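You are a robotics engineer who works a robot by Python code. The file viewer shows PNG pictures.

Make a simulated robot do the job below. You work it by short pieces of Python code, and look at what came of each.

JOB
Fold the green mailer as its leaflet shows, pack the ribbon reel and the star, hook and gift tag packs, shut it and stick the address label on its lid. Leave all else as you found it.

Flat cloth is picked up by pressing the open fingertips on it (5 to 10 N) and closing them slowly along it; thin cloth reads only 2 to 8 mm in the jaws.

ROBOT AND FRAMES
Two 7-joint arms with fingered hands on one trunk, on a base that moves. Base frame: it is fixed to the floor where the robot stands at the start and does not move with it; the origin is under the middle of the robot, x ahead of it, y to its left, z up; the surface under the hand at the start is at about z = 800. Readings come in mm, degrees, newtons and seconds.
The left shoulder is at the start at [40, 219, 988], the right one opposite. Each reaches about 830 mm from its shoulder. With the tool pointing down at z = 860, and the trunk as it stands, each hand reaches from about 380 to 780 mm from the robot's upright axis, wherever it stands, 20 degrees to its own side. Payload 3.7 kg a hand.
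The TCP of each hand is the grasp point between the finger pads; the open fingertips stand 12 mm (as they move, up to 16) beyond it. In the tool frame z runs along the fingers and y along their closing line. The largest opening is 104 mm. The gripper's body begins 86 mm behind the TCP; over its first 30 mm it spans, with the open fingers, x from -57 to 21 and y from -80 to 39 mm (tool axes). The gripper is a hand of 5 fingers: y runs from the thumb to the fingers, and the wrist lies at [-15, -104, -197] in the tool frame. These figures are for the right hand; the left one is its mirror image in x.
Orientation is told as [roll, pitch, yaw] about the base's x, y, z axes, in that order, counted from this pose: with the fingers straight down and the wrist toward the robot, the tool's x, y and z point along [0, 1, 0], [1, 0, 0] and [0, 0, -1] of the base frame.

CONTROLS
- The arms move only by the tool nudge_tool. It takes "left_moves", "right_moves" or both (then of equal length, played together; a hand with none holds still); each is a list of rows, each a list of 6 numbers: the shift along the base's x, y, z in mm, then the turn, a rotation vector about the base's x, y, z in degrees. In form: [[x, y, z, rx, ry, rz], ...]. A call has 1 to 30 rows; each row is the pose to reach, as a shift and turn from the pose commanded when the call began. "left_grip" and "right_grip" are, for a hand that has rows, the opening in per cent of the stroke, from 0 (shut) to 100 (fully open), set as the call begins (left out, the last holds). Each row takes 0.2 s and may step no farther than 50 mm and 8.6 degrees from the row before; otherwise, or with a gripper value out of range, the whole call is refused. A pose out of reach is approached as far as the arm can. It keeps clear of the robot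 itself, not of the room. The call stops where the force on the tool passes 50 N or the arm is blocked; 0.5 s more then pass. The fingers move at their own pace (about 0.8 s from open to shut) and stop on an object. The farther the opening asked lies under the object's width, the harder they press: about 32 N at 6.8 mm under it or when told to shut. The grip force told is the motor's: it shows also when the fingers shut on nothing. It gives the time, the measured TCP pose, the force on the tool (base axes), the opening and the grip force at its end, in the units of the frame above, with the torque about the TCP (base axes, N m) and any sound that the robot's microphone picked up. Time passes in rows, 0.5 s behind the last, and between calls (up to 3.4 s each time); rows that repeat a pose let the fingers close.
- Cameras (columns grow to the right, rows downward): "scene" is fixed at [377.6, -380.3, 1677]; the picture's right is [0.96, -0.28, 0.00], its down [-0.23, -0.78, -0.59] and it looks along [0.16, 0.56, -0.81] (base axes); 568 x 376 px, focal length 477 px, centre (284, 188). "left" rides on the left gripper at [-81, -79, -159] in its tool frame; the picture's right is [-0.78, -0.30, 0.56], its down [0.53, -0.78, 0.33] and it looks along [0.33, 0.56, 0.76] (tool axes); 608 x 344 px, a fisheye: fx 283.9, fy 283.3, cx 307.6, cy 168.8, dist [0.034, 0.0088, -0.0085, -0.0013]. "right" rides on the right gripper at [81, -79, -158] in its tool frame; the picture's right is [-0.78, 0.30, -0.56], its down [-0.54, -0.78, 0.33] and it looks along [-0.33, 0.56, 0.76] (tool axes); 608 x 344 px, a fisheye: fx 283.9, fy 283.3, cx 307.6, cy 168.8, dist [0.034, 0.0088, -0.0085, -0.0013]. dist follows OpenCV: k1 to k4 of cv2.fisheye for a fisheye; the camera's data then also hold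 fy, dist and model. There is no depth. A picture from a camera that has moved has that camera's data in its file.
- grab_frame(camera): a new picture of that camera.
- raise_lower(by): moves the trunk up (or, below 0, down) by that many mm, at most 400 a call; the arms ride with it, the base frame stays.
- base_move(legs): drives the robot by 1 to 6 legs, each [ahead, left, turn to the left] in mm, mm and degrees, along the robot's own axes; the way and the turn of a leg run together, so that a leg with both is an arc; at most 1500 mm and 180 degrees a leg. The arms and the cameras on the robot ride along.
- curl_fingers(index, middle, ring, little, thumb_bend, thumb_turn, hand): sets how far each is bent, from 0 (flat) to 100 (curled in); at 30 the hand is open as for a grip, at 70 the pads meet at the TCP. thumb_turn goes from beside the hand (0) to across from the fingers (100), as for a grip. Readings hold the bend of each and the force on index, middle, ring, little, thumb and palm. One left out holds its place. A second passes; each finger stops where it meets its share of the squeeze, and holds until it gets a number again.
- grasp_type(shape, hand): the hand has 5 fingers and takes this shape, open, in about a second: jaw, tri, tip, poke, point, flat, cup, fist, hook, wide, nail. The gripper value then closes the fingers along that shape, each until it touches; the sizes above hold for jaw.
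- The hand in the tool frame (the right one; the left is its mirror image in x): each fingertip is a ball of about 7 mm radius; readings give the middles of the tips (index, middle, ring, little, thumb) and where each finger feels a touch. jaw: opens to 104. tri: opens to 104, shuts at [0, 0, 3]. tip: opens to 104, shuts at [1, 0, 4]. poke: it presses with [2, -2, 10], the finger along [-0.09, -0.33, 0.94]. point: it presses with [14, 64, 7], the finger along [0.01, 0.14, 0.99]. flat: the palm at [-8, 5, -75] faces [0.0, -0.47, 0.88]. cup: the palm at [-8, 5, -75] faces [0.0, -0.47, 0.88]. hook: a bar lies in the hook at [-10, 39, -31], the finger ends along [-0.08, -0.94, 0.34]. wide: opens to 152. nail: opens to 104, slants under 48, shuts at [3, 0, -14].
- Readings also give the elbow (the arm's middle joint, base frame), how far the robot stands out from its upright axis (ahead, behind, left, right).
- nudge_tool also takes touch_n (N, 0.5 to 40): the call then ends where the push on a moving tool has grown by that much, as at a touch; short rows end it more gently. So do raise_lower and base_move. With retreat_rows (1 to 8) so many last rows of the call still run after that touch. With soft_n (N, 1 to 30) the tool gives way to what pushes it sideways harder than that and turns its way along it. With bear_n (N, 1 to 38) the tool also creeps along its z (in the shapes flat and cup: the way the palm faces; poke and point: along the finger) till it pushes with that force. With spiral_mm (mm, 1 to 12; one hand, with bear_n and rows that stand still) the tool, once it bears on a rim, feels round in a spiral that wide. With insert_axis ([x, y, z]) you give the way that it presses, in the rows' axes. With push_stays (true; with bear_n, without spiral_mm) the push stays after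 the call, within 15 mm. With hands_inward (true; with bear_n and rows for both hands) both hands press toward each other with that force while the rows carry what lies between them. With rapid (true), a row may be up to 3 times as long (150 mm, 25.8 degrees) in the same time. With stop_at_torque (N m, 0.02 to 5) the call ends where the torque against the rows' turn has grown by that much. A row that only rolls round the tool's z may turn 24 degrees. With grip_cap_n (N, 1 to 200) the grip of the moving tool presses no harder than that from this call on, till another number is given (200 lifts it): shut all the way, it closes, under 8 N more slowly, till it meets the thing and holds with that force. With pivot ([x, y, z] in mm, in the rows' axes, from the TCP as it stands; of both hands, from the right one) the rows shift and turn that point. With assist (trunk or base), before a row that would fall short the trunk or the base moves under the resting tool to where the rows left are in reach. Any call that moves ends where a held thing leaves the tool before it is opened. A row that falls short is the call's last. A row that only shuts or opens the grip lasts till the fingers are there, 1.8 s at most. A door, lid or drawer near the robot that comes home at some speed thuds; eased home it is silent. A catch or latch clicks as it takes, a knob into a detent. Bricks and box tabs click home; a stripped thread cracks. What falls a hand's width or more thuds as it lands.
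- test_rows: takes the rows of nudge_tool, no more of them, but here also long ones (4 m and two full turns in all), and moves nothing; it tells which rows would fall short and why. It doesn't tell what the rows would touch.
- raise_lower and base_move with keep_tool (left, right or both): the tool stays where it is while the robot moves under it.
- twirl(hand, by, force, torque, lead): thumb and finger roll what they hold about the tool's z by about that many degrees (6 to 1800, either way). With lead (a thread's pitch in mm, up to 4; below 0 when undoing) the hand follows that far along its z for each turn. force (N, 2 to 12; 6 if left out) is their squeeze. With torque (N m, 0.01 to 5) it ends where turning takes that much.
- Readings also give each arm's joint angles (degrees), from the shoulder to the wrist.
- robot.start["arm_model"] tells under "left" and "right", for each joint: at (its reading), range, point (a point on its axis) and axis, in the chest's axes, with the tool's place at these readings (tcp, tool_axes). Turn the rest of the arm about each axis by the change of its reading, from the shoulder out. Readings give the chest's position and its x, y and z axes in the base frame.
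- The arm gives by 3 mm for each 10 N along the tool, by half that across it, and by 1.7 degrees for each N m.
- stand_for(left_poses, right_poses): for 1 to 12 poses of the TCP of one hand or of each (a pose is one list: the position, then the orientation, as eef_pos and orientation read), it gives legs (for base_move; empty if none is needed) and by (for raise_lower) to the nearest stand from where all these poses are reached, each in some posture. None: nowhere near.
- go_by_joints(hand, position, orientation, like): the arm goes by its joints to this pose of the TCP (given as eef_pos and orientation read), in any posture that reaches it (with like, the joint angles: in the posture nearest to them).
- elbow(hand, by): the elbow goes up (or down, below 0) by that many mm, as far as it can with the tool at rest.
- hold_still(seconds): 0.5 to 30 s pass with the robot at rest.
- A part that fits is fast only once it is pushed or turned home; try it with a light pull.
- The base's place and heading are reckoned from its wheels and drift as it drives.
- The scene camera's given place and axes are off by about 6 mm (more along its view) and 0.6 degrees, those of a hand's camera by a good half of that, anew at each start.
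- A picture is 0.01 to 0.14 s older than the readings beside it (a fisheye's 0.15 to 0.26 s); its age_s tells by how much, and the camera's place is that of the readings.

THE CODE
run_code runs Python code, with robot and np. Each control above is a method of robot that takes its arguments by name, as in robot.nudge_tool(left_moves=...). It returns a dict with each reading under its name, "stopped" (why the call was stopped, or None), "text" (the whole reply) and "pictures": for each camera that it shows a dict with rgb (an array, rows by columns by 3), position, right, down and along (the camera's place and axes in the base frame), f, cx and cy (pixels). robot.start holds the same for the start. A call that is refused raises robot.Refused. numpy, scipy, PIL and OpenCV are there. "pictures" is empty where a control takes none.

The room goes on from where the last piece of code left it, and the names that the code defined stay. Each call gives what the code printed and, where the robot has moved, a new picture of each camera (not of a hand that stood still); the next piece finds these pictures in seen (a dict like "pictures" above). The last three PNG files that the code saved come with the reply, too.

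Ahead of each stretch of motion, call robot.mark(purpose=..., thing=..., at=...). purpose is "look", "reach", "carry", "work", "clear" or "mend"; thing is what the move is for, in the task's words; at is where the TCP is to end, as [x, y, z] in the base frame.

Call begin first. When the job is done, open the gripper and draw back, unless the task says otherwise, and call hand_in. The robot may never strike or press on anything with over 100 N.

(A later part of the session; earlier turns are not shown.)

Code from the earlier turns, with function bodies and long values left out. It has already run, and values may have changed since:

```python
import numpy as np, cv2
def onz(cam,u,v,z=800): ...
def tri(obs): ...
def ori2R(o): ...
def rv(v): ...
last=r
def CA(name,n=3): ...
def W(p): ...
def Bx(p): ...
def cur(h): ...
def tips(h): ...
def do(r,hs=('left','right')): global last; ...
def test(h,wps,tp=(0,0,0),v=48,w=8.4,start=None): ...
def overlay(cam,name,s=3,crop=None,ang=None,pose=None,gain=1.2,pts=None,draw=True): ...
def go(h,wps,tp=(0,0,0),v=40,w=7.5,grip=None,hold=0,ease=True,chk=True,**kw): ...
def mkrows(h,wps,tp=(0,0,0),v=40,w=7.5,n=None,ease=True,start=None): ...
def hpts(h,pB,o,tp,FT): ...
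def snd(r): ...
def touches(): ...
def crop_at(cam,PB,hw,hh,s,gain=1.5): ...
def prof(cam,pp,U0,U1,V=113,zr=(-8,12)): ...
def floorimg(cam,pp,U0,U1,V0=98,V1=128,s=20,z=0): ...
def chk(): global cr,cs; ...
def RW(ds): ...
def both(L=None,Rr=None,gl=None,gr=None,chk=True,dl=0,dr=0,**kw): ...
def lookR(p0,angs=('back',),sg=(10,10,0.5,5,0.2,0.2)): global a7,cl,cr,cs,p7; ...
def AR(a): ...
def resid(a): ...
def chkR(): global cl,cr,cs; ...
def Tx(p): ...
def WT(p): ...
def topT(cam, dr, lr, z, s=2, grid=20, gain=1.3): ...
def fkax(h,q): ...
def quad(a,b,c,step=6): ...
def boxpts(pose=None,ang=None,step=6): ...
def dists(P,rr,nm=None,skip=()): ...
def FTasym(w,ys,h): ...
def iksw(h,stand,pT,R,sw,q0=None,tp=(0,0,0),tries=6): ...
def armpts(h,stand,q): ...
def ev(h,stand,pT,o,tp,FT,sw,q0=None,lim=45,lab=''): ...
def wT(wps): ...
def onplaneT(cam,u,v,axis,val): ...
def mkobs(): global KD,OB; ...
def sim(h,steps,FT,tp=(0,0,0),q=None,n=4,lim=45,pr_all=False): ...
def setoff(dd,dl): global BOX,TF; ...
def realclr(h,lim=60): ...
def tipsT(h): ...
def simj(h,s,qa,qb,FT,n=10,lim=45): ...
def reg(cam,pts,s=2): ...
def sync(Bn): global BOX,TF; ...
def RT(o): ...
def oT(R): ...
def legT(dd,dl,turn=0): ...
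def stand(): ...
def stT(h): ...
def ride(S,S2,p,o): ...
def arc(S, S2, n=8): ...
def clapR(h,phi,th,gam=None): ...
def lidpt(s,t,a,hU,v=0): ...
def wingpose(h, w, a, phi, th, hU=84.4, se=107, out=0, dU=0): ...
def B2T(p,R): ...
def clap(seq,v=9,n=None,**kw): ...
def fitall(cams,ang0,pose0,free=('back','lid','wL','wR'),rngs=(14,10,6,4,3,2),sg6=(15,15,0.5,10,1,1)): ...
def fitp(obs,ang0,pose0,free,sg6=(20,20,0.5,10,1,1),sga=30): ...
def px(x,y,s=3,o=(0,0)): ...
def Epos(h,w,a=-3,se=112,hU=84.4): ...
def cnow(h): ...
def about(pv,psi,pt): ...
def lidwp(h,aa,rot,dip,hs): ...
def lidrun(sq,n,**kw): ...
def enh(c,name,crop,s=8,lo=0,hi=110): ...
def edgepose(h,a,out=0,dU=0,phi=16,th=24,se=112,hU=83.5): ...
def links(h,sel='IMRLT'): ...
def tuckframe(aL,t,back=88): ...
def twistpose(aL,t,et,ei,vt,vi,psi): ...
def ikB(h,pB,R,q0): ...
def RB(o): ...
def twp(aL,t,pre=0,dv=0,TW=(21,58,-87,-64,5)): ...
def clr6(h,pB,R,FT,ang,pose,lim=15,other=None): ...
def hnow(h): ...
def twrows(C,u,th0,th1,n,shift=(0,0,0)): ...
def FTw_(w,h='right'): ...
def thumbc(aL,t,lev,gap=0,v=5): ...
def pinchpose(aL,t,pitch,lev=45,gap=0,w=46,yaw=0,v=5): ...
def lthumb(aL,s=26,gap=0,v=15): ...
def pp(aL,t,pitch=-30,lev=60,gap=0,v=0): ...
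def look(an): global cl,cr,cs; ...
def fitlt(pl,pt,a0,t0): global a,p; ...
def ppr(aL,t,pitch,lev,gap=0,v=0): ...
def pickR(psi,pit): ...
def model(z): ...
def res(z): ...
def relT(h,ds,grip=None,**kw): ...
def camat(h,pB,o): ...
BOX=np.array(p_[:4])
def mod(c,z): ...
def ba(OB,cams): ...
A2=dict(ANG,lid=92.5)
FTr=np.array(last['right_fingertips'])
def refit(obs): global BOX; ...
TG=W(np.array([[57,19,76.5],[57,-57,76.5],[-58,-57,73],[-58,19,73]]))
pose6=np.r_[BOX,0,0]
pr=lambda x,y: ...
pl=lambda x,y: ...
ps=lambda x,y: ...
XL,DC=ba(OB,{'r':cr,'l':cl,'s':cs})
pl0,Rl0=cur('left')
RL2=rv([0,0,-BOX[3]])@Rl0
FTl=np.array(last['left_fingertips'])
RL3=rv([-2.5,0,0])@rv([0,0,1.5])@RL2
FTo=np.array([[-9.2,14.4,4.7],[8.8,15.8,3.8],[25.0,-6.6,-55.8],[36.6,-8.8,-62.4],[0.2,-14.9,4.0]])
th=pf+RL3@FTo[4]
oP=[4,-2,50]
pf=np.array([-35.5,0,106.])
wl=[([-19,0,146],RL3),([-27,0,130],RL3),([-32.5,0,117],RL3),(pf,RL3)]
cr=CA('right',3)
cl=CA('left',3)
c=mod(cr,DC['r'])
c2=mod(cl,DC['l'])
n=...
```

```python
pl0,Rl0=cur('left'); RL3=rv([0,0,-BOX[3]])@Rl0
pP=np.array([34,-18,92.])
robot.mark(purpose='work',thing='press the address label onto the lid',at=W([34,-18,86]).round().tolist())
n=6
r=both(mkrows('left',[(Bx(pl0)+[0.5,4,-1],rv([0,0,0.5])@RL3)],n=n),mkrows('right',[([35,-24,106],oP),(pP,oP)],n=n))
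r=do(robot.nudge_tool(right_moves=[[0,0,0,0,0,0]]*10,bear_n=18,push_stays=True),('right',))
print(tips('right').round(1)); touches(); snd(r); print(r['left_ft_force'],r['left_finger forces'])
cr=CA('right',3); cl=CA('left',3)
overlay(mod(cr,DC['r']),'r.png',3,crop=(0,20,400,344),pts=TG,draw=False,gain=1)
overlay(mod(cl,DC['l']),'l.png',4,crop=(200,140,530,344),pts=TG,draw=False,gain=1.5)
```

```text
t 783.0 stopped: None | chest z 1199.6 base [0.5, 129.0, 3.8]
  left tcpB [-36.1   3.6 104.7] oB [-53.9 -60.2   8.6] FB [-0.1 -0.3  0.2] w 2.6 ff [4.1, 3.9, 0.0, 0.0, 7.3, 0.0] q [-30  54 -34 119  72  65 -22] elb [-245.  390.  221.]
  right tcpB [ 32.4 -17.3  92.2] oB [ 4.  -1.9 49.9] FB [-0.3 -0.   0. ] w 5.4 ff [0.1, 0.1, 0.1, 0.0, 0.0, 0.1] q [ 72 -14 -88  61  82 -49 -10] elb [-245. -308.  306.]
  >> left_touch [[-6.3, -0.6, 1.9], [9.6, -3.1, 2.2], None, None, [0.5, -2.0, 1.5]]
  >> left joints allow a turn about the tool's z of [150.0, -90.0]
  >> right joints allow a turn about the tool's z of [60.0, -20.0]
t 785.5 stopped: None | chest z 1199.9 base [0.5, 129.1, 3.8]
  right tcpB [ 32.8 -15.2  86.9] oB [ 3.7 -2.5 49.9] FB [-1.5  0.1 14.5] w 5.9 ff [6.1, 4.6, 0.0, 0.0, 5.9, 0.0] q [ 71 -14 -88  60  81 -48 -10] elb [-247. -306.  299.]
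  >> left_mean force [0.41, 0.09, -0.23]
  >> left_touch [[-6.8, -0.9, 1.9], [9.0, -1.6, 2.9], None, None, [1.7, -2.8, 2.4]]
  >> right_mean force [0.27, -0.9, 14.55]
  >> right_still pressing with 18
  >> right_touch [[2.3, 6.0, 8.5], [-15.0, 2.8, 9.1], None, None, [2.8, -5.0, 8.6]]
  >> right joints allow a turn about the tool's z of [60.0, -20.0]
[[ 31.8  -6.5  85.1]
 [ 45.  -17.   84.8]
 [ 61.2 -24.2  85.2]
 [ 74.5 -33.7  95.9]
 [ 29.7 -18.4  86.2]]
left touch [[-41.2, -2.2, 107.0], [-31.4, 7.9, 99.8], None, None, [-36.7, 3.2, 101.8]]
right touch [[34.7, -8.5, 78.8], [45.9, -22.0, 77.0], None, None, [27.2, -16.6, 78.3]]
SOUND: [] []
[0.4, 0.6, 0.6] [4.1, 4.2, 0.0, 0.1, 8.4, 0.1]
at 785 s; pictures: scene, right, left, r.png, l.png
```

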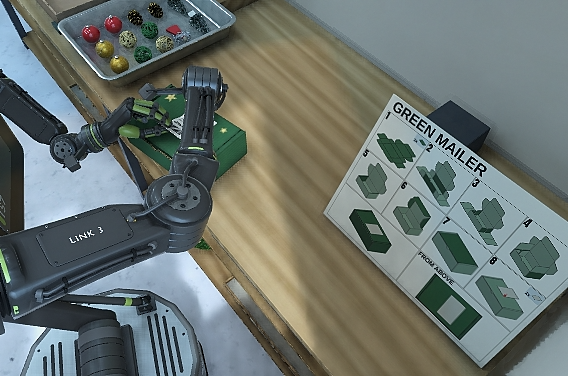

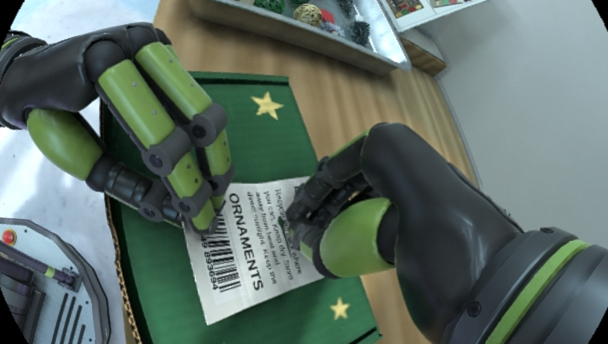

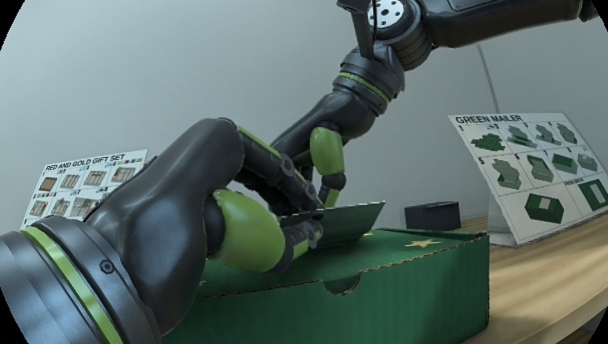

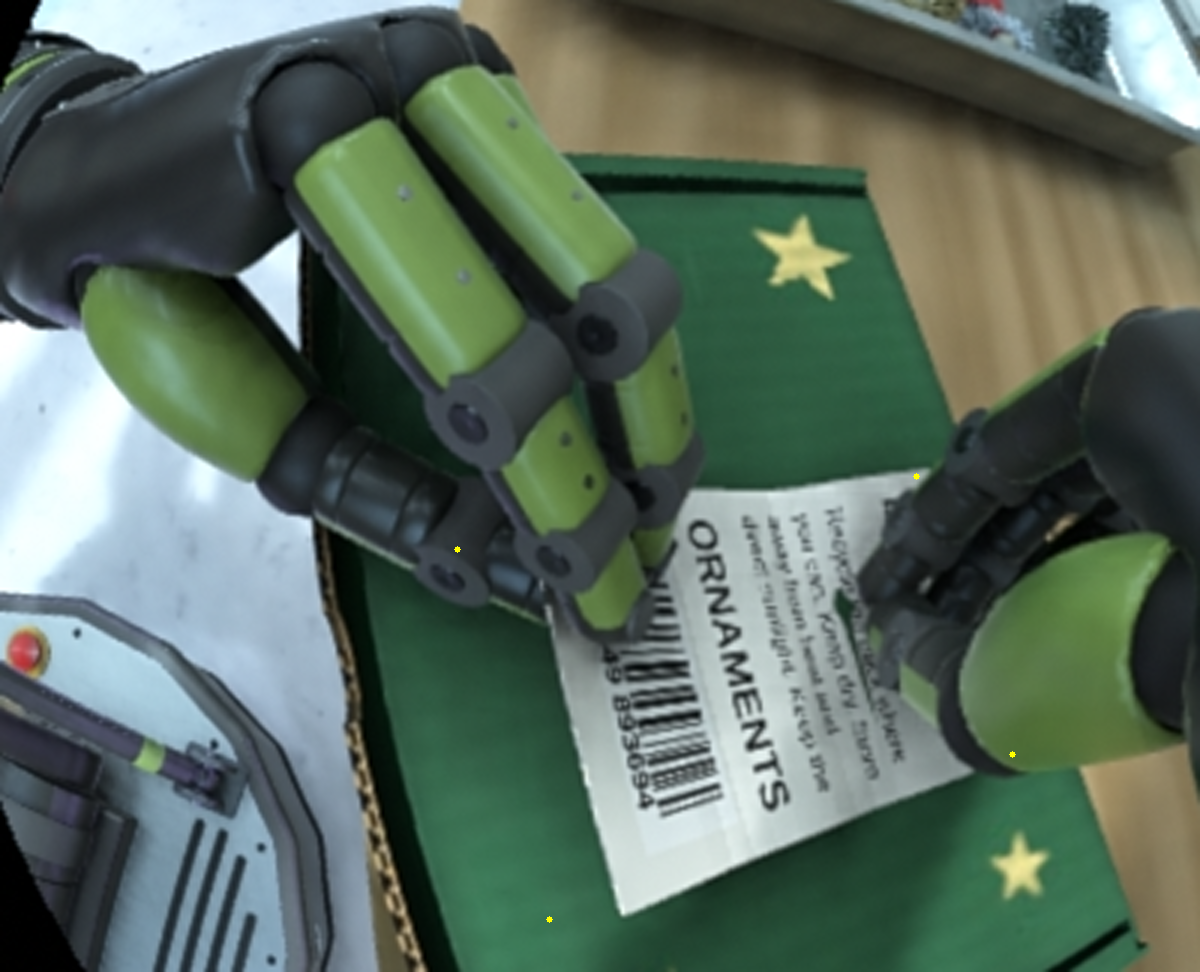

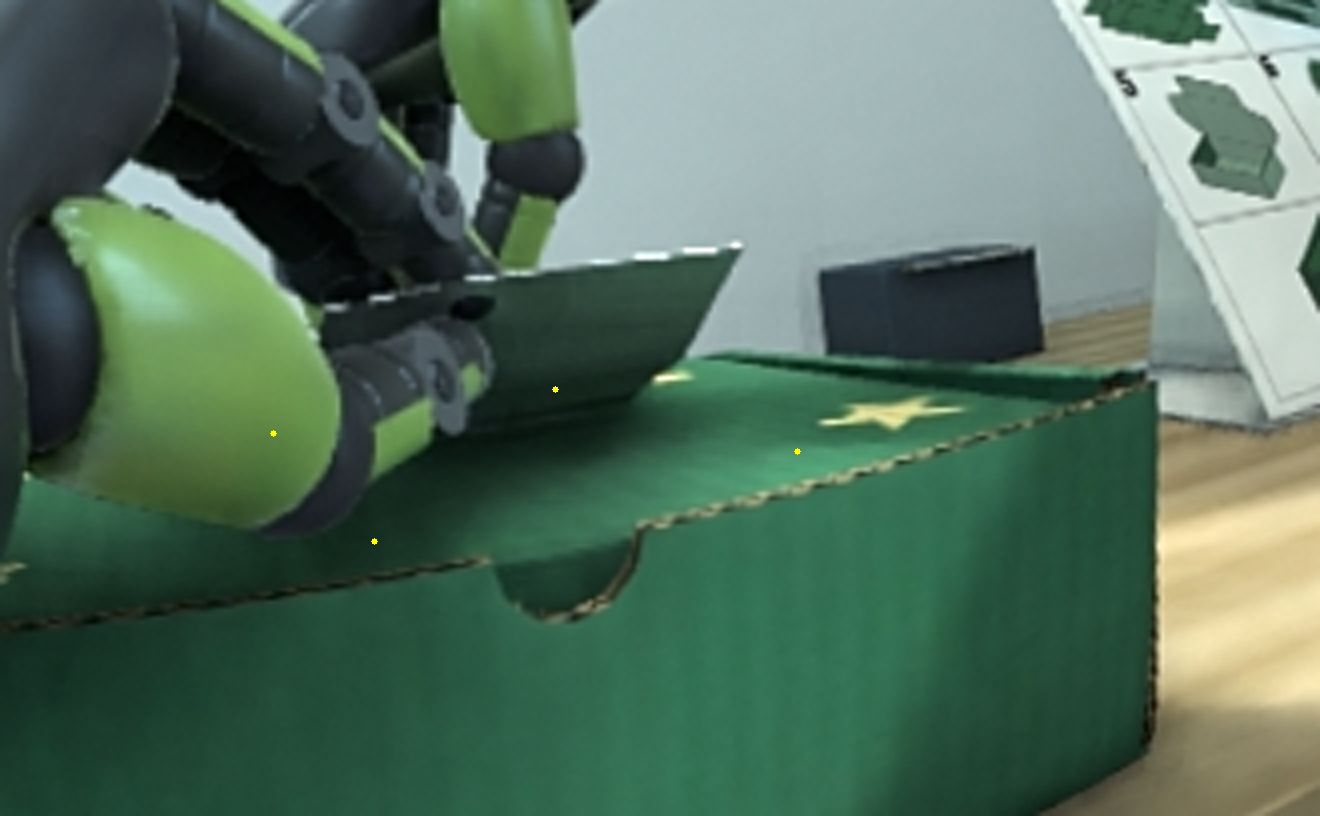

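```python
pl0,Rl0=cur('left'); RL3=rv([0,0,-BOX[3]])@Rl0; pB0=Bx(pl0)
th=tips('left')[4]; print(th.round(1),(pB0+RL3@FTo[4]).round(1), RL3[:,2].round(2))
oth=hnow('right')
for ax in[(1,0,0),(.85,.53,0),(.7,.7,0)]:
    ax=np.array(ax)/np.linalg.norm(ax)
    print(ax.round(2),[(a,clr6('left',th-rv(a*ax)@RL3@FTo[4],rv(a*ax)@RL3,FTo,A2,pose6,lim=8,other=oth)) for a in(0,20,30,40)])
```

```text
[-39.5   2.3  98.9] [-42.5   0.1  91.4] [ 0.6 -0.7 -0.3]
[1. 0. 0.] [(0, {'hand': (37, 'I3', 'T1')}), (20, {'hand': (32, 'M3', 'T1')}), (30, {'hand': (29, 'M3', 'T1')}), (40, {'hand': (26, 'M3', 'T1')})]
[0.8 0.5 0. ] [(0, {'hand': (37, 'I3', 'T1')}), (20, {'hand': (29, 'I3', 'T1')}), (30, {'hand': (26, 'I3', 'T1')}), (40, {'hand': (21, 'I2', 'T1')})]
[0.7 0.7 0. ] [(0, {'hand': (37, 'I3', 'T1')}), (20, {'hand': (29, 'I3', 'T1')}), (30, {'hand': (25, 'I3', 'T1')}), (40, {'hand': (19, 'I2', 'T1')})]
at 785 s; pictures: none, as the robot has not moved
```

```python
ax=np.array([.85,.53,0]); ax/=np.linalg.norm(ax)
RL4=rv(36*ax)@RL3; t1=np.array([-41,2.,96])
robot.mark(purpose='clear',thing='address label: peel the thumb off',at=W(t1-RL4@FTo[4]).round().tolist())
r=go('left',[(t1,RL4)],tp=FTo[4],v=5,w=5,grip=15,touch_n=7)
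print(tips('left').round(1)); touches(); snd(r); print(r['right_ft_force'])
cr=CA('right',3); cl=CA('left',3)
overlay(mod(cr,DC['r']),'r.png',3,crop=(0,20,400,344),pts=TG,draw=False,gain=1)
overlay(mod(cl,DC['l']),'l.png',4,crop=(200,140,530,344),pts=TG,draw=False,gain=1.5)
```

```text
t 788.5 stopped: None | chest z 1197.4 base [0.5, 129.0, 3.8]
  left tcpB [-29.9  -2.2 108.2] oB [-12.  -36.3 -23.8] FB [-3.1  2.6  0.8] w 17.5 ff [2.2, 0.0, 0.0, 0.1, 0.8, 0.0] q [-29  70 -26 144 133  57 -74] elb [-186.  405.  288.]
  >> left_touch [[-9.8, 8.4, 4.6], None, None, None, [6.0, -18.1, -20.7]]
  >> right_still pressing with 18
  >> right_touch [None, [-15.5, 9.3, 10.5], None, None, [2.5, -16.7, 12.5]]
  >> left joints allow a turn about the tool's z of [140.0, 0.0]
[[-22.5 -16.3 114.9]
 [-15.8   0.8 110.8]
 [-49.1  46.3 146.2]
 [-46.6  58.1 148.4]
 [-40.    0.1  99.6]]
left touch [[-26.7, -15.1, 111.2], None, None, None, [-49.5, 17.5, 112.8]]
right touch [None, [50.2, -18.4, 76.8], None, None, [19.6, -26.5, 74.9]]
SOUND: [] []
[-1.3, -1.8, 18.7]
at 789 s; pictures: scene, left, r.png, l.png
```

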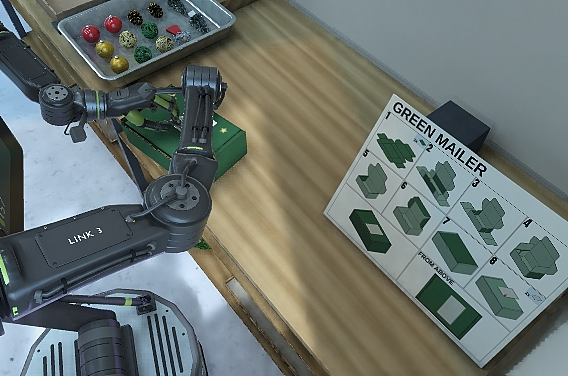

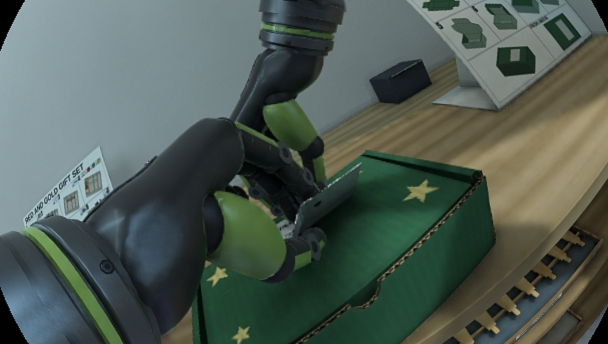

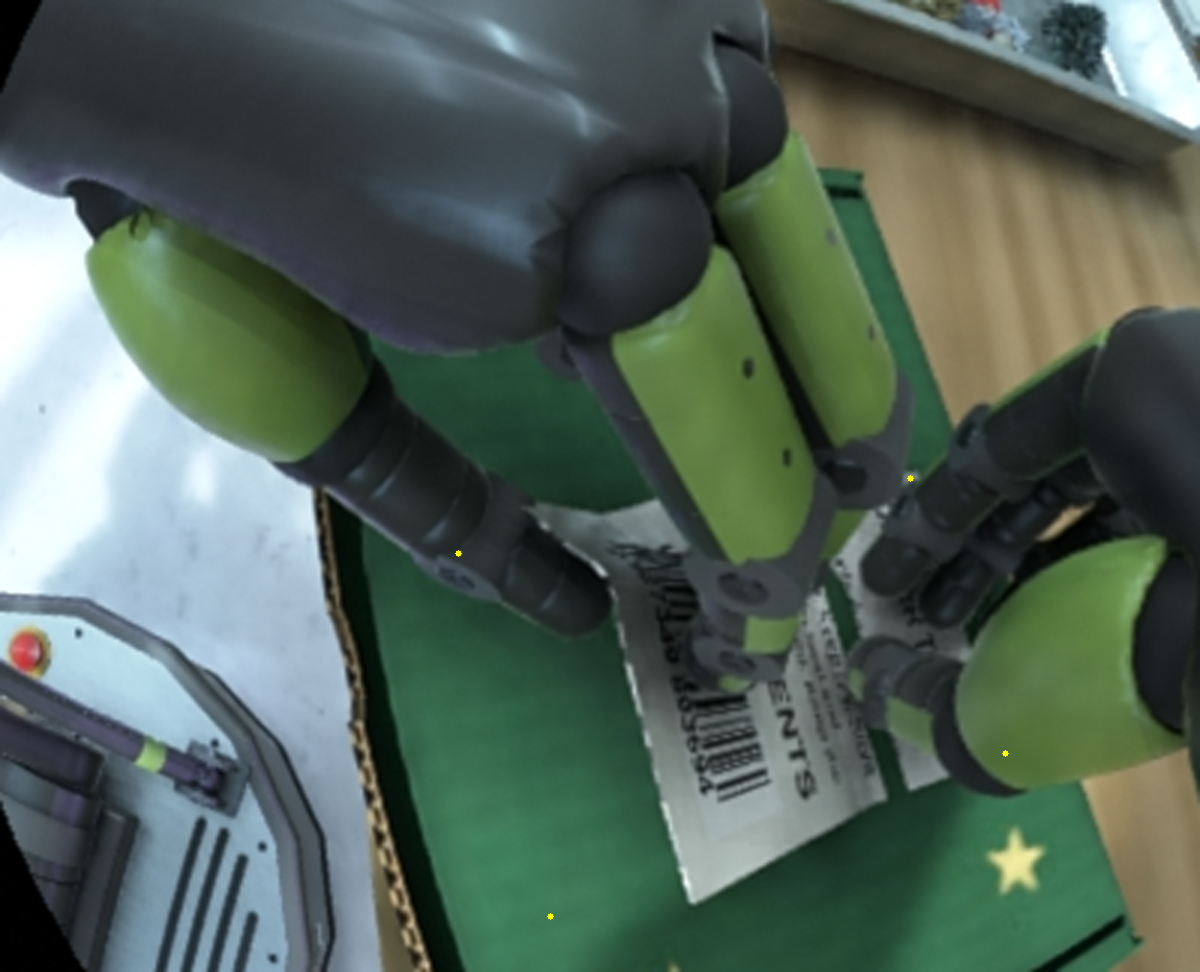

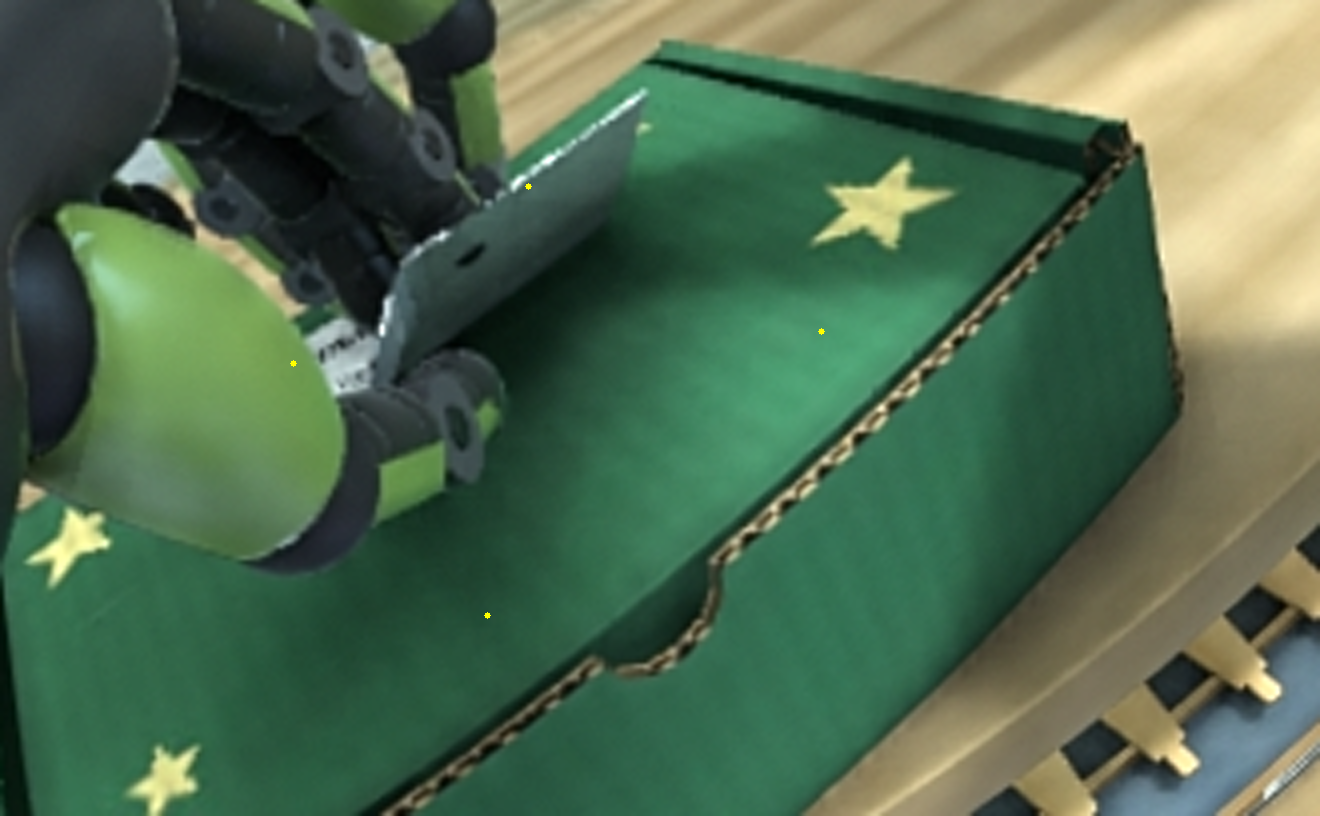

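```python
pl0,Rl0=cur('left'); RL4=rv([0,0,-BOX[3]])@Rl0; pB0=Bx(pl0); print(RL4.round(2))
d=np.array([-.72,.45,.53]); d/=np.linalg.norm(d)
robot.mark(purpose='clear',thing='address label: peel the thumb off',at=W(pB0+26*d).round().tolist())
r=go('left',[(pB0+26*d,RL4)],v=2,ease=False,grip=32,touch_n=11)
print(tips('left').round(1)); touches(); snd(r); print(r['right_ft_force'],r['right_finger forces'])
cr=CA('right',3); cl=CA('left',3)
overlay(mod(cr,DC['r']),'r.png',3,crop=(0,20,400,344),pts=TG,draw=False,gain=1)
overlay(mod(cl,DC['l']),'l.png',4,crop=(200,140,530,344),pts=TG,draw=False,gain=1.5)
```

```text
[[ 0.5  0.7  0.5]
 [ 0.8 -0.3 -0.4]
 [-0.2  0.6 -0.8]]
Traceback (most recent call last):
  File "code496", line 4, in <module>
    r=go('left',[(pB0+26*d,RL4)],v=2,ease=False,grip=32,touch_n=11)
  File "code33", line 9, in go
    if chk: okrows(h,rows)
            ~~~~~~^^^^^^^^
  File "code33", line 4, in okrows
    if 'every row is in reach' not in t: raise RuntimeError(t)
                                         ^^^^^^^^^^^^^^^^^^^^^
RuntimeError: left hand would fall short: row 5, 6, 7, 8, 9, 10, 11, 12, 13, 14 (row 5: joint 4 at its end (1 is at the shoulder); short by 4.0 mm and 0.0 degrees; the last pose is in reach with the trunk moved by -400.0 mm; with assist the robot looks for a place from which the rows are in reach)
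left fingertips at the last pose, as now bent (base frame): [[326.0, 396.0, 931.0], [321.0, 413.0, 928.0], [268.0, 430.0, 963.0], [263.0, 441.0, 965.0], [303.0, 400.0, 916.0]]
at 789 s; pictures: scene
```

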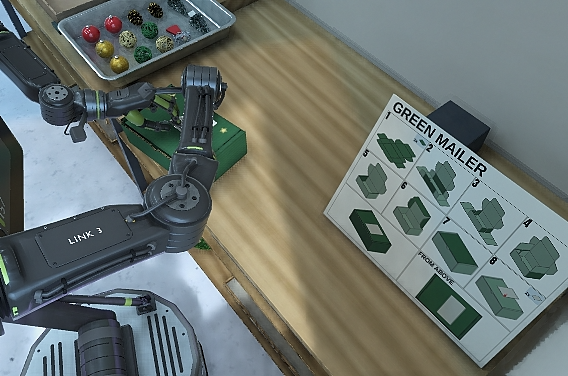

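```python
anc=np.array([6,-18,-20.7]); a0=pB0+RL4@anc
for d,rot in[((-.72,.45,.53),(0,0,-10)),((-.72,.45,.53),(0,0,-16)),((-.6,.35,.72),(0,0,-10)),((-.72,.45,.53),(-6,-4,-8)),((-.8,.2,.55),(0,0,-14))]:
    d=np.array(d)/np.linalg.norm(d); print(d.round(2),rot)
    rows=mkrows('left',[(a0+30*d,rv(rot)@RL4)],tp=anc,n=15,ease=False); print(robot.test_rows(left_moves=rows.round(2).tolist())['text'].split('\n')[0][:170])
```

```text
[-0.7  0.5  0.5] (0, 0, -10)
left hand would fall short: row 7, 8, 9, 10, 11, 12, 13, 14, 15 (row 7: joint 4 at its end (1 is at the shoulder); short by 4.0 mm and 1.0 degrees; the last pose is in re
[-0.7  0.5  0.5] (0, 0, -16)
every row is in reach
[-0.6  0.3  0.7] (0, 0, -10)
left hand would fall short: row 6, 7, 8, 9, 10, 11, 12, 13, 14, 15 (row 6: joint 4 at its end (1 is at the shoulder); short by 4.0 mm and 1.0 degrees; the last pose is in
[-0.7  0.5  0.5] (-6, -4, -8)
every row is in reach
[-0.8  0.2  0.6] (0, 0, -14)
left hand would fall short: row 10, 11, 12, 13, 14, 15 (row 10: joint 4 at its end (1 is at the shoulder); short by 5.0 mm and 1.0 degrees; the last pose is in reach with
at 789 s; pictures: scene
```

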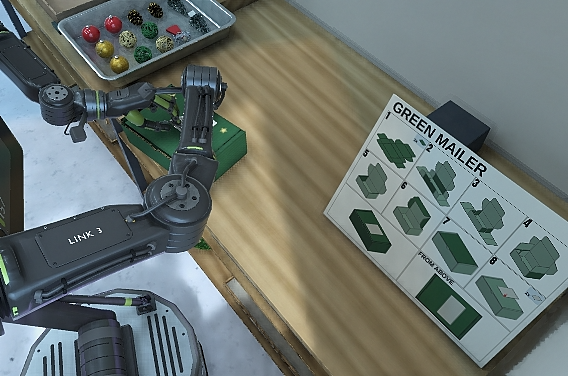

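```python
d=np.array([-.75,.42,.5]); d/=np.linalg.norm(d)
robot.mark(purpose='clear',thing='address label: peel the thumb off',at=W(pB0+30*d).round().tolist())
r=go('left',[(a0+30*d,rv([-2,-1,-16])@RL4)],tp=anc,v=2,ease=False,grip=32,touch_n=11)
print(tips('left').round(1)); touches(); snd(r); print(r['right_ft_force'],r['right_finger forces'])
cr=CA('right',3); cl=CA('left',3)
overlay(mod(cr,DC['r']),'r.png',3,crop=(0,20,400,344),pts=TG,draw=False,gain=1)
overlay(mod(cl,DC['l']),'l.png',4,crop=(200,140,530,344),pts=TG,draw=False,gain=1.5)
```

```text
t 792.1 stopped: None | chest z 1197.2 base [0.5, 129.0, 3.8]
  left tcpB [-58.3   4.2 124.1] oB [-13.2 -38.2 -38.9] FB [ 0.3 -0.7  0.5] w 33.7 ff [0.1, 0.0, 0.0, 0.0, 0.0, 0.1] q [-41  96 -25 143 112  57 -44] elb [-116.  389.  401.]
  >> right_still pressing with 18
  >> right_touch [None, [-14.9, 7.3, 12.5], None, None, None]
  >> left joints allow a turn about the tool's z of [150.0, 0.0]
[[-49.3 -14.3 137.3]
 [-35.8  -2.7 133.6]
 [-62.6  55.  157.9]
 [-57.7  66.3 159.6]
 [-72.3  14.  106.7]]
right touch [None, [49.1, -17.1, 75.8], None, None, None]
SOUND: [] []
[0.3, 1.9, 18.7] [0.0, 17.3, 0.0, 0.1, 0.1, 0.1]
at 792 s; pictures: scene, left, r.png, l.png
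```

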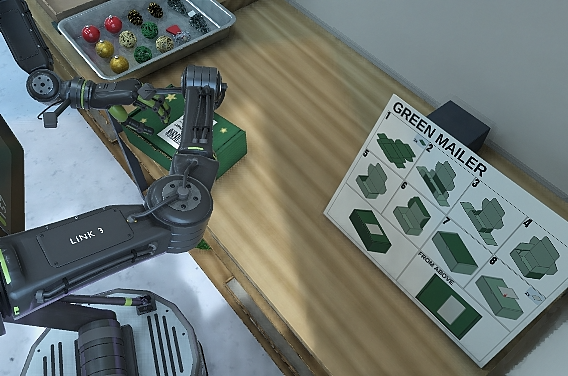

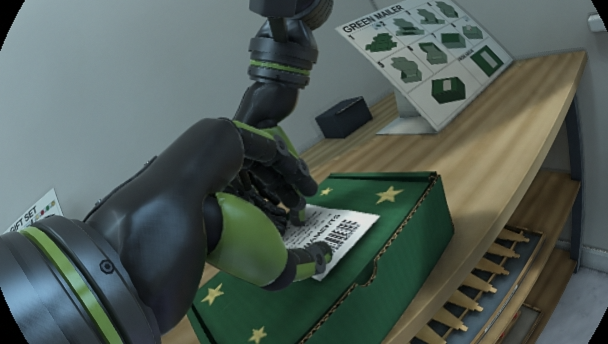

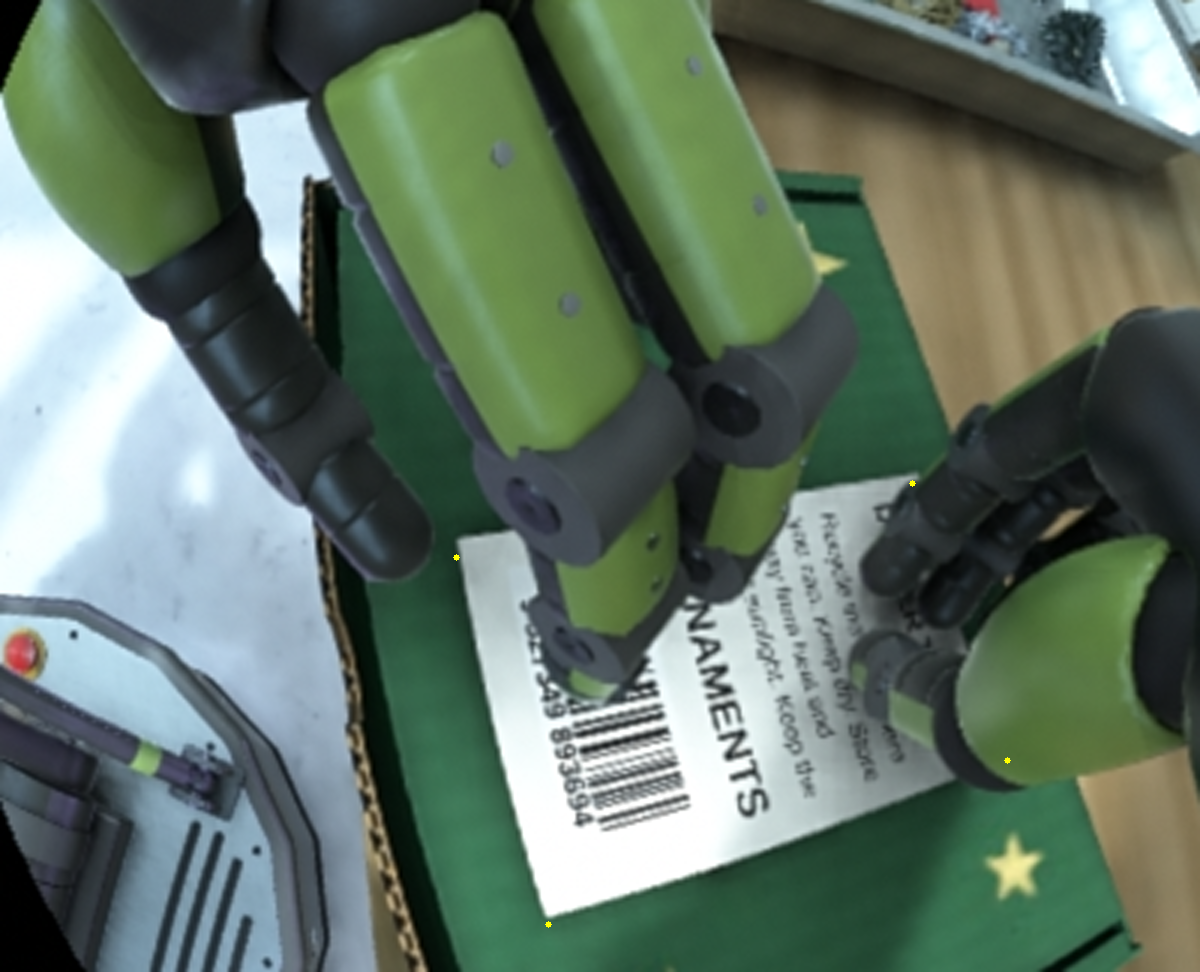

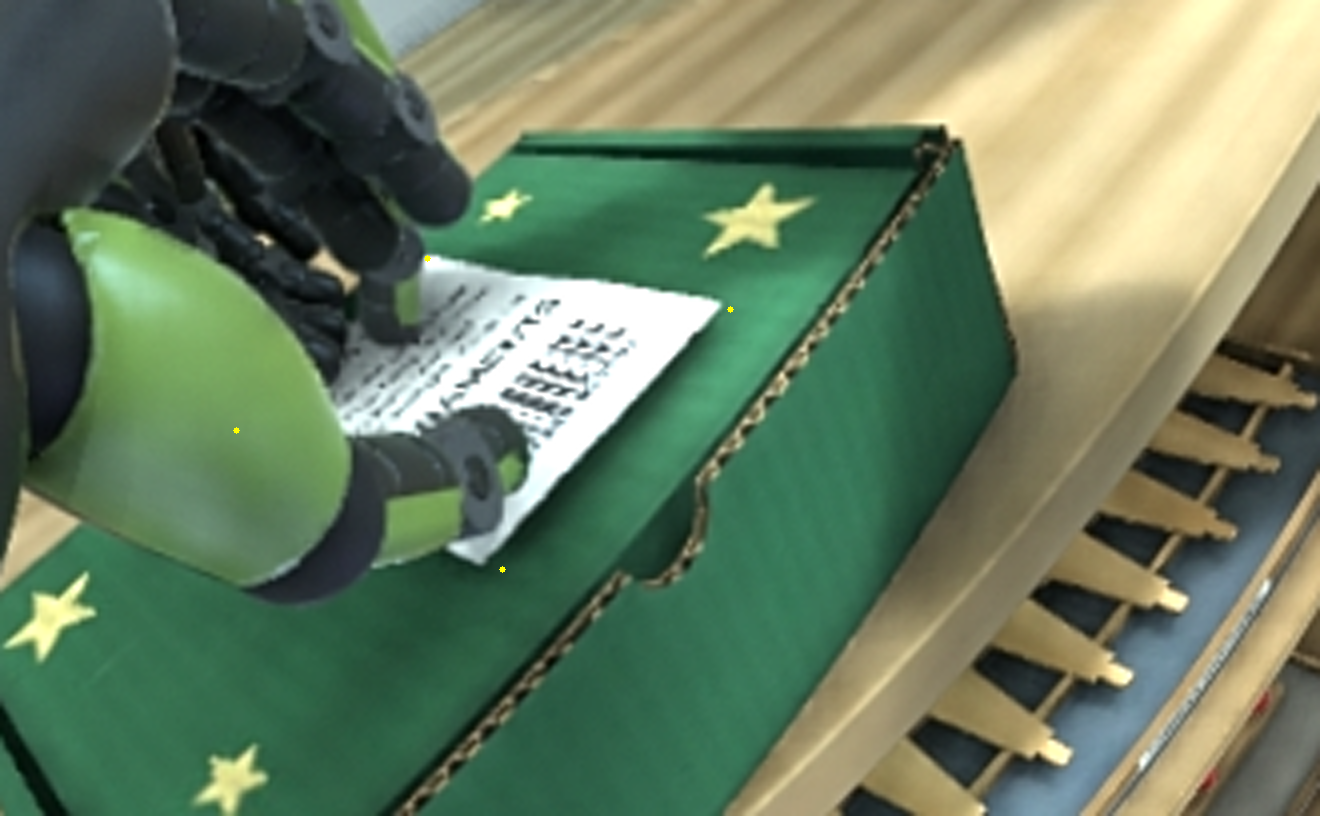

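```python
c=mod(cr,DC['r']); c2=mod(cl,DC['l'])
print(Bx(tri([(c,*pr(548,917)),(c2,*pl(723,303))])[0]).round(1),Bx(tri([(c,*pr(458,539)),(c2,*pl(480,564))])[0]).round(1),Bx(onz(c,*pr(1014,868),878.5)).round(1),Bx(onz(c,*pr(918,473),879.5)).round(1))
FTc=np.array([[-7.5,3.2,2.8],[8.8,1.8,1.1],[24.8,-4.0,-65.6],[36.4,-4.3,-70.7],[-2.1,-8.1,3.5]])
oW=[7,-2,52]; print((FTr@ori2R(oW).T).round(1))
for pH,oH in[((20,88,88),(0,-12,-60)),((20,88,88),(0,-20,-70)),((20,88,88),(-10,-20,-60)),((35,88,88),(0,-15,-80))]:
    oth=hpts('left',np.array(pH,float),oH,(0,0,0),FTc)
    print(pH,oH,[clr6('right',np.array([u,12,86.]),ori2R(oW),FTr,A2,pose6,lim=-50,other=oth).get('hand') for u in(40,10,-20,-50)],clr6('left',np.array(pH,float),ori2R(oH),FTc,A2,pose6,lim=6))
    test('left',[(np.array(pH)+[-25,-10,30],oH),(pH,oH)])
test('right',[([38,10,86],oW),([38,-50,86],oW),([0,-50,86],oW),([-50,-50,86],oW),([-50,10,86],oW)])
```

```text
[-58.1 -55.5  75.9] [-57.2  21.6  77.1] [ 48.5 -83.1  76. ] [59.8 21.4 77. ]
[[  2.4  12.3  -2.6]
 [ 14.8   1.6  -5.6]
 [ 28.6  -7.8  -3.4]
 [ 42.8 -17.1   6.3]
 [ -5.9  -9.3  -4.2]]
(20, 88, 88) (0, -12, -60) [(22, 'I1', 'M1'), (11, 'I1', 'I1'), (20, 'I1', 'I1'), (39, 'R1', 'I1')] {'lid': (-2, 'T3', [218, 93])}
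every row is in reach
left fingertips at the last pose, as now bent (base frame): [[338.0, 490.0, 892.0], [345.0, 506.0, 892.0], [314.0, 537.0, 943.0], [316.0, 548.0, 950.0], [299.0, 516.0, 883.0]]
(20, 88, 88) (0, -20, -70) [(27, 'I1', 'M1'), (18, 'I1', 'I1'), (22, 'I1', 'I1'), (40, 'M1', 'I1')] {'lid': (-3, 'T3', [217, 93])}
every row is in reach
left fingertips at the last pose, as now bent (base frame): [[335.0, 488.0, 895.0], [344.0, 502.0, 895.0], [313.0, 542.0, 940.0], [317.0, 553.0, 946.0], [302.0, 519.0, 880.0]]
(20, 88, 88) (-10, -20, -60) [(28, 'I1', 'M1'), (20, 'I1', 'I1'), (28, 'I1', 'I2'), (46, 'M1', 'I2')] {'lid': (-3, 'T3', [219, 92])}
every row is in reach
left fingertips at the last pose, as now bent (base frame): [[337.0, 490.0, 896.0], [345.0, 505.0, 894.0], [313.0, 548.0, 935.0], [315.0, 560.0, 940.0], [300.0, 515.0, 880.0]]
(35, 88, 88) (0, -15, -80) [(16, 'I1', 'M1'), (14, 'I1', 'I1'), (27, 'I1', 'I1'), (45, 'R1', 'I1')] {'lid': (-3, 'T3', [201, 94])}
every row is in reach
left fingertips at the last pose, as now bent (base frame): [[344.0, 494.0, 893.0], [355.0, 506.0, 893.0], [335.0, 548.0, 942.0], [340.0, 558.0, 949.0], [316.0, 531.0, 882.0]]
every row is in reach
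right fingertips at the last pose, as now bent (base frame): [[307.0, 409.0, 883.0], [323.0, 408.0, 881.0], [341.0, 408.0, 883.0], [357.0, 410.0, 893.0], [312.0, 387.0, 883.0]]
at 792 s; pictures: scene
```

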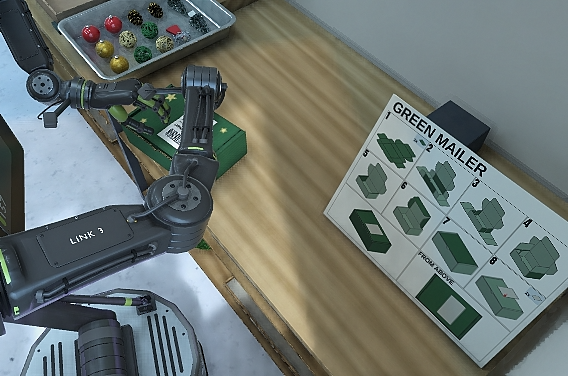

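```python
oH=[-8,-22,-62]; pH=np.array([18,98,93.])
pl0,Rl0=cur('left'); pB0=Bx(pl0)
wl=[([-40,55,126],[-11,-32,-52]),([12,95,108],oH),(pH,oH)]
oth=hnow('right'); print([clr6('left',np.array(p,float),ori2R(o),FTo,A2,pose6,lim=6,other=oth) for p,o in wl])
robot.mark(purpose='reach',thing='hold the green mailer down',at=W(pH).round().tolist())
r=go('left',wl,v=22,w=6,grip=4)
r=do(robot.nudge_tool(left_moves=[[0,0,0,0,0,0]]*6,bear_n=10,push_stays=True),('left',))
print(tips('left').round(1)); touches(); print(r['right_ft_force'],r['right_finger forces'])
cr=CA('right',3); overlay(mod(cr,DC['r']),'r.png',3,crop=(0,20,400,344),pts=TG,draw=False,gain=1)
```

```text
[{}, {}, {'lid': (-1, 'T3', [221, 109]), 'wL': (2, 'T3', [221, 101]), 'ssL': (-2, 'T3', [12, 210]), 'siL': (-1, 'T3', [12, 199])}]
t 794.9 stopped: None | chest z 1199.3 base [0.5, 129.0, 3.8]
  left tcpB [16.7 97.3 93.7] oB [ -7.9 -22.  -62.2] FB [-0.3  1.  -0.7] w 3.9 ff [0.0, 0.0, 0.0, 0.0, 0.0, 0.0] q [-43 129 -36 118  83  56   9] elb [-53. 274. 527.]
  >> right_still pressing with 18
  >> right_touch [None, [-15.2, 7.1, 11.2], None, None, None]
  >> left joints allow a turn about the tool's z of [260.0, -80.0]
t 796.7 stopped: None | chest z 1200.1 base [0.5, 129.0, 3.8]
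  left tcpB [15.3 96.8 90.8] oB [ -7.9 -22.  -62.2] FB [-0.5  3.2 11.6] w 4.9 ff [0.1, 0.1, 0.0, 0.1, 11.6, 0.0] q [-43 128 -35 117  83  55   9] elb [-54. 277. 524.]
  >> left_mean force [-2.22, 1.71, 6.91]
  >> left_still pressing with 10
  >> left_touch [None, None, None, None, [0.2, -10.9, 11.5]]
  >> right_mean force [-0.04, 0.21, 17.5]
  >> right_still pressing with 18
  >> right_touch [None, [-16.5, 7.9, 12.0], None, None, [3.2, -14.2, 11.7]]
  >> left joints allow a turn about the tool's z of [260.0, -70.0]
[[ 11.9  85.   91.2]
 [ 26.8  91.9  88.8]
 [ 32.1 135.1 136.3]
 [ 41.7 143.2 139.7]
 [ 11.6 101.8  86.1]]
left touch [None, None, None, None, [11.3, 101.4, 76.1]]
right touch [None, [50.1, -17.8, 76.3], None, None, [20.8, -22.1, 76.7]]
[1.0, 1.7, 19.2] [0.0, 15.9, 0.0, 0.0, 2.7, 0.1]
at 797 s; pictures: scene, left, r.png
```

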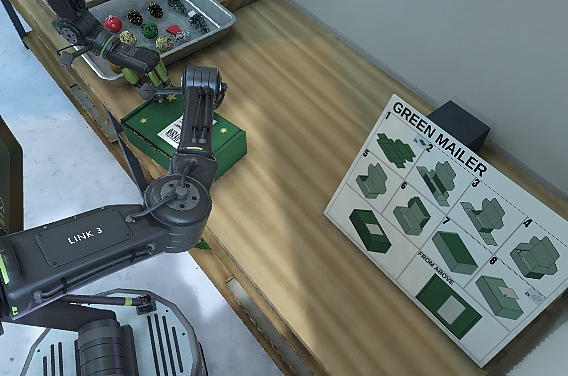

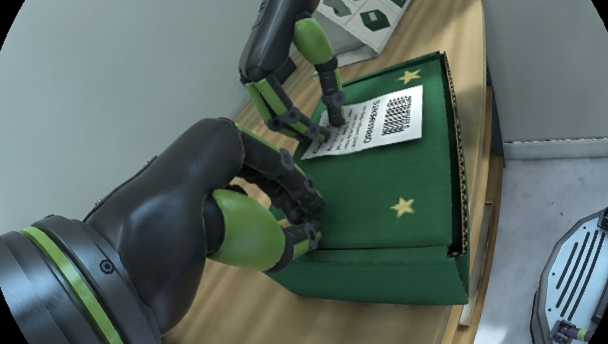

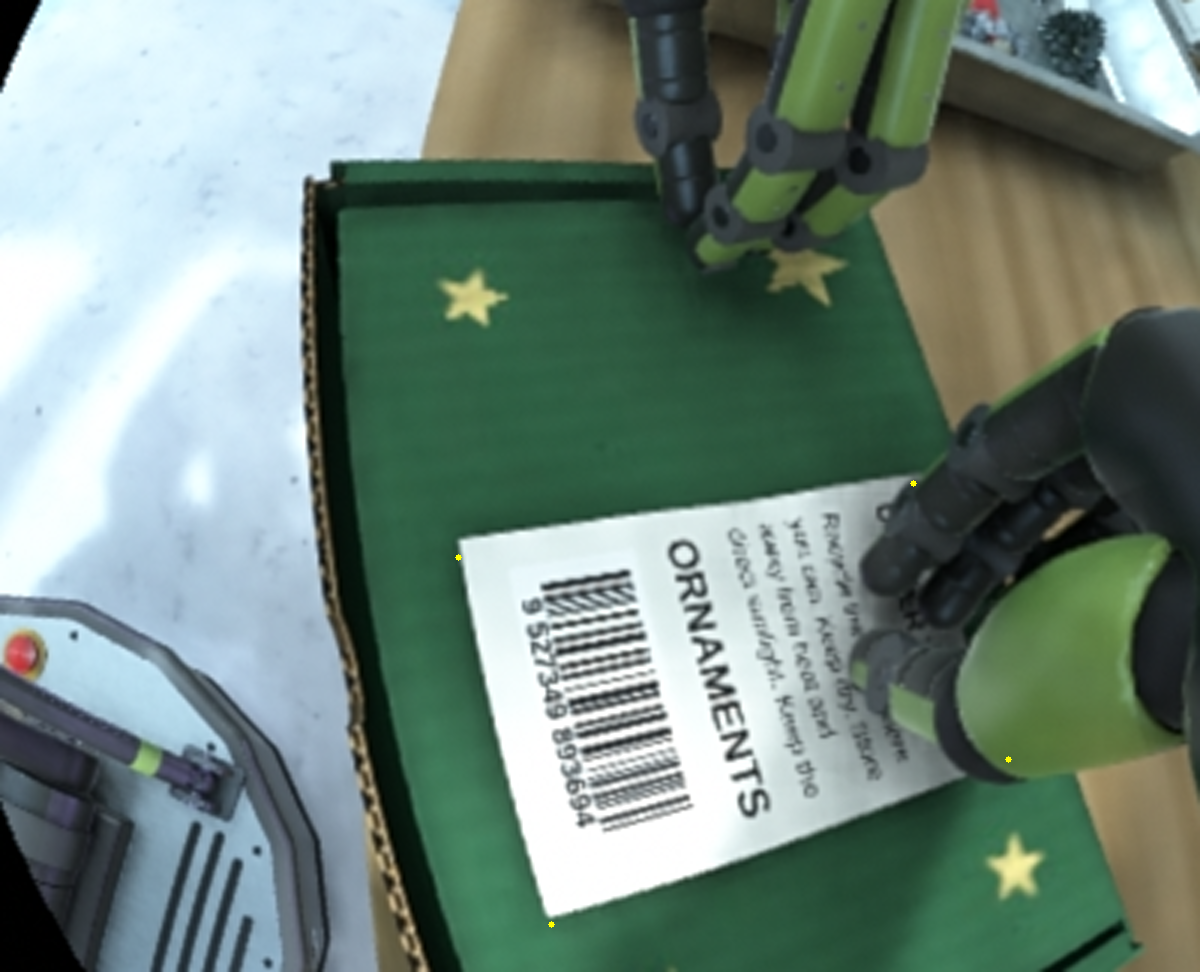

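```python
pr0,Rr0=cur('right'); pB=Bx(pr0); z=pB[2]; oW=[4,-6,50]; print(pB)
oth=hnow('left'); print([clr6('right',np.array([u,20,86.]),ori2R(oW),FTr,A2,pose6,lim=-50,other=oth).get('hand') for u in(35,20,2,-15,-42)])
wr=[([36,20,z],oW),([36,-49,z],oW),([21,-49,z],oW),([21,20,z],oW),([3,20,z],oW),([3,-15,z],oW)]
robot.mark(purpose='work',thing='rub the address label onto the lid',at=W([-42,20,84]).round().tolist())
r=go('right',wr,v=10,ease=False,bear_n=13,push_stays=True)
touches(); snd(r); print(r['left_ft_force'])
cl=CA('left',3); cr=CA('right',3)
overlay(mod(cr,DC['r']),'r.png',3,crop=(0,20,400,344),pts=TG,draw=False,gain=1)
overlay(mod(cl,DC['l']),'l.png',5,crop=(260,30,500,260),pts=TG,draw=False,gain=1.2)
```

```text
[ 32.5 -14.2  88.9]
[(29, 'I1', 'M1'), (23, 'I1', 'I1'), (20, 'I1', 'I2'), (24, 'I1', 'I2'), (40, 'M1', 'I2')]
t 802.2 stopped: None | chest z 1199.5 base [0.5, 129.1, 3.8]
  right tcpB [  1.5 -11.6  88.3] oB [ 4.6 -6.  50.4] FB [-0.2  5.6 14.5] w 7.2 ff [0.0, 9.7, 0.0, 0.0, 4.2, 0.0] q [ 68  -8 -87  73  75 -46  -4] elb [-266. -334.  284.]
  >> left_still pressing with 10
  >> left_touch [None, None, None, None, [1.0, -10.8, 10.5]]
  >> right_still pressing with 13
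  >> right_touch [None, [-16.0, 7.9, 10.7], None, None, [2.1, -12.2, 10.6]]
  >> right joints allow a turn about the tool's z of [70.0, -40.0]
left touch [None, None, None, None, [13.7, 103.8, 76.4]]
right touch [None, [19.0, -14.2, 77.2], None, None, [-7.8, -18.2, 76.7]]
SOUND: [] []
[-3.2, 3.2, 9.3]
at 802 s; pictures: scene, right, r.png, l.png
```

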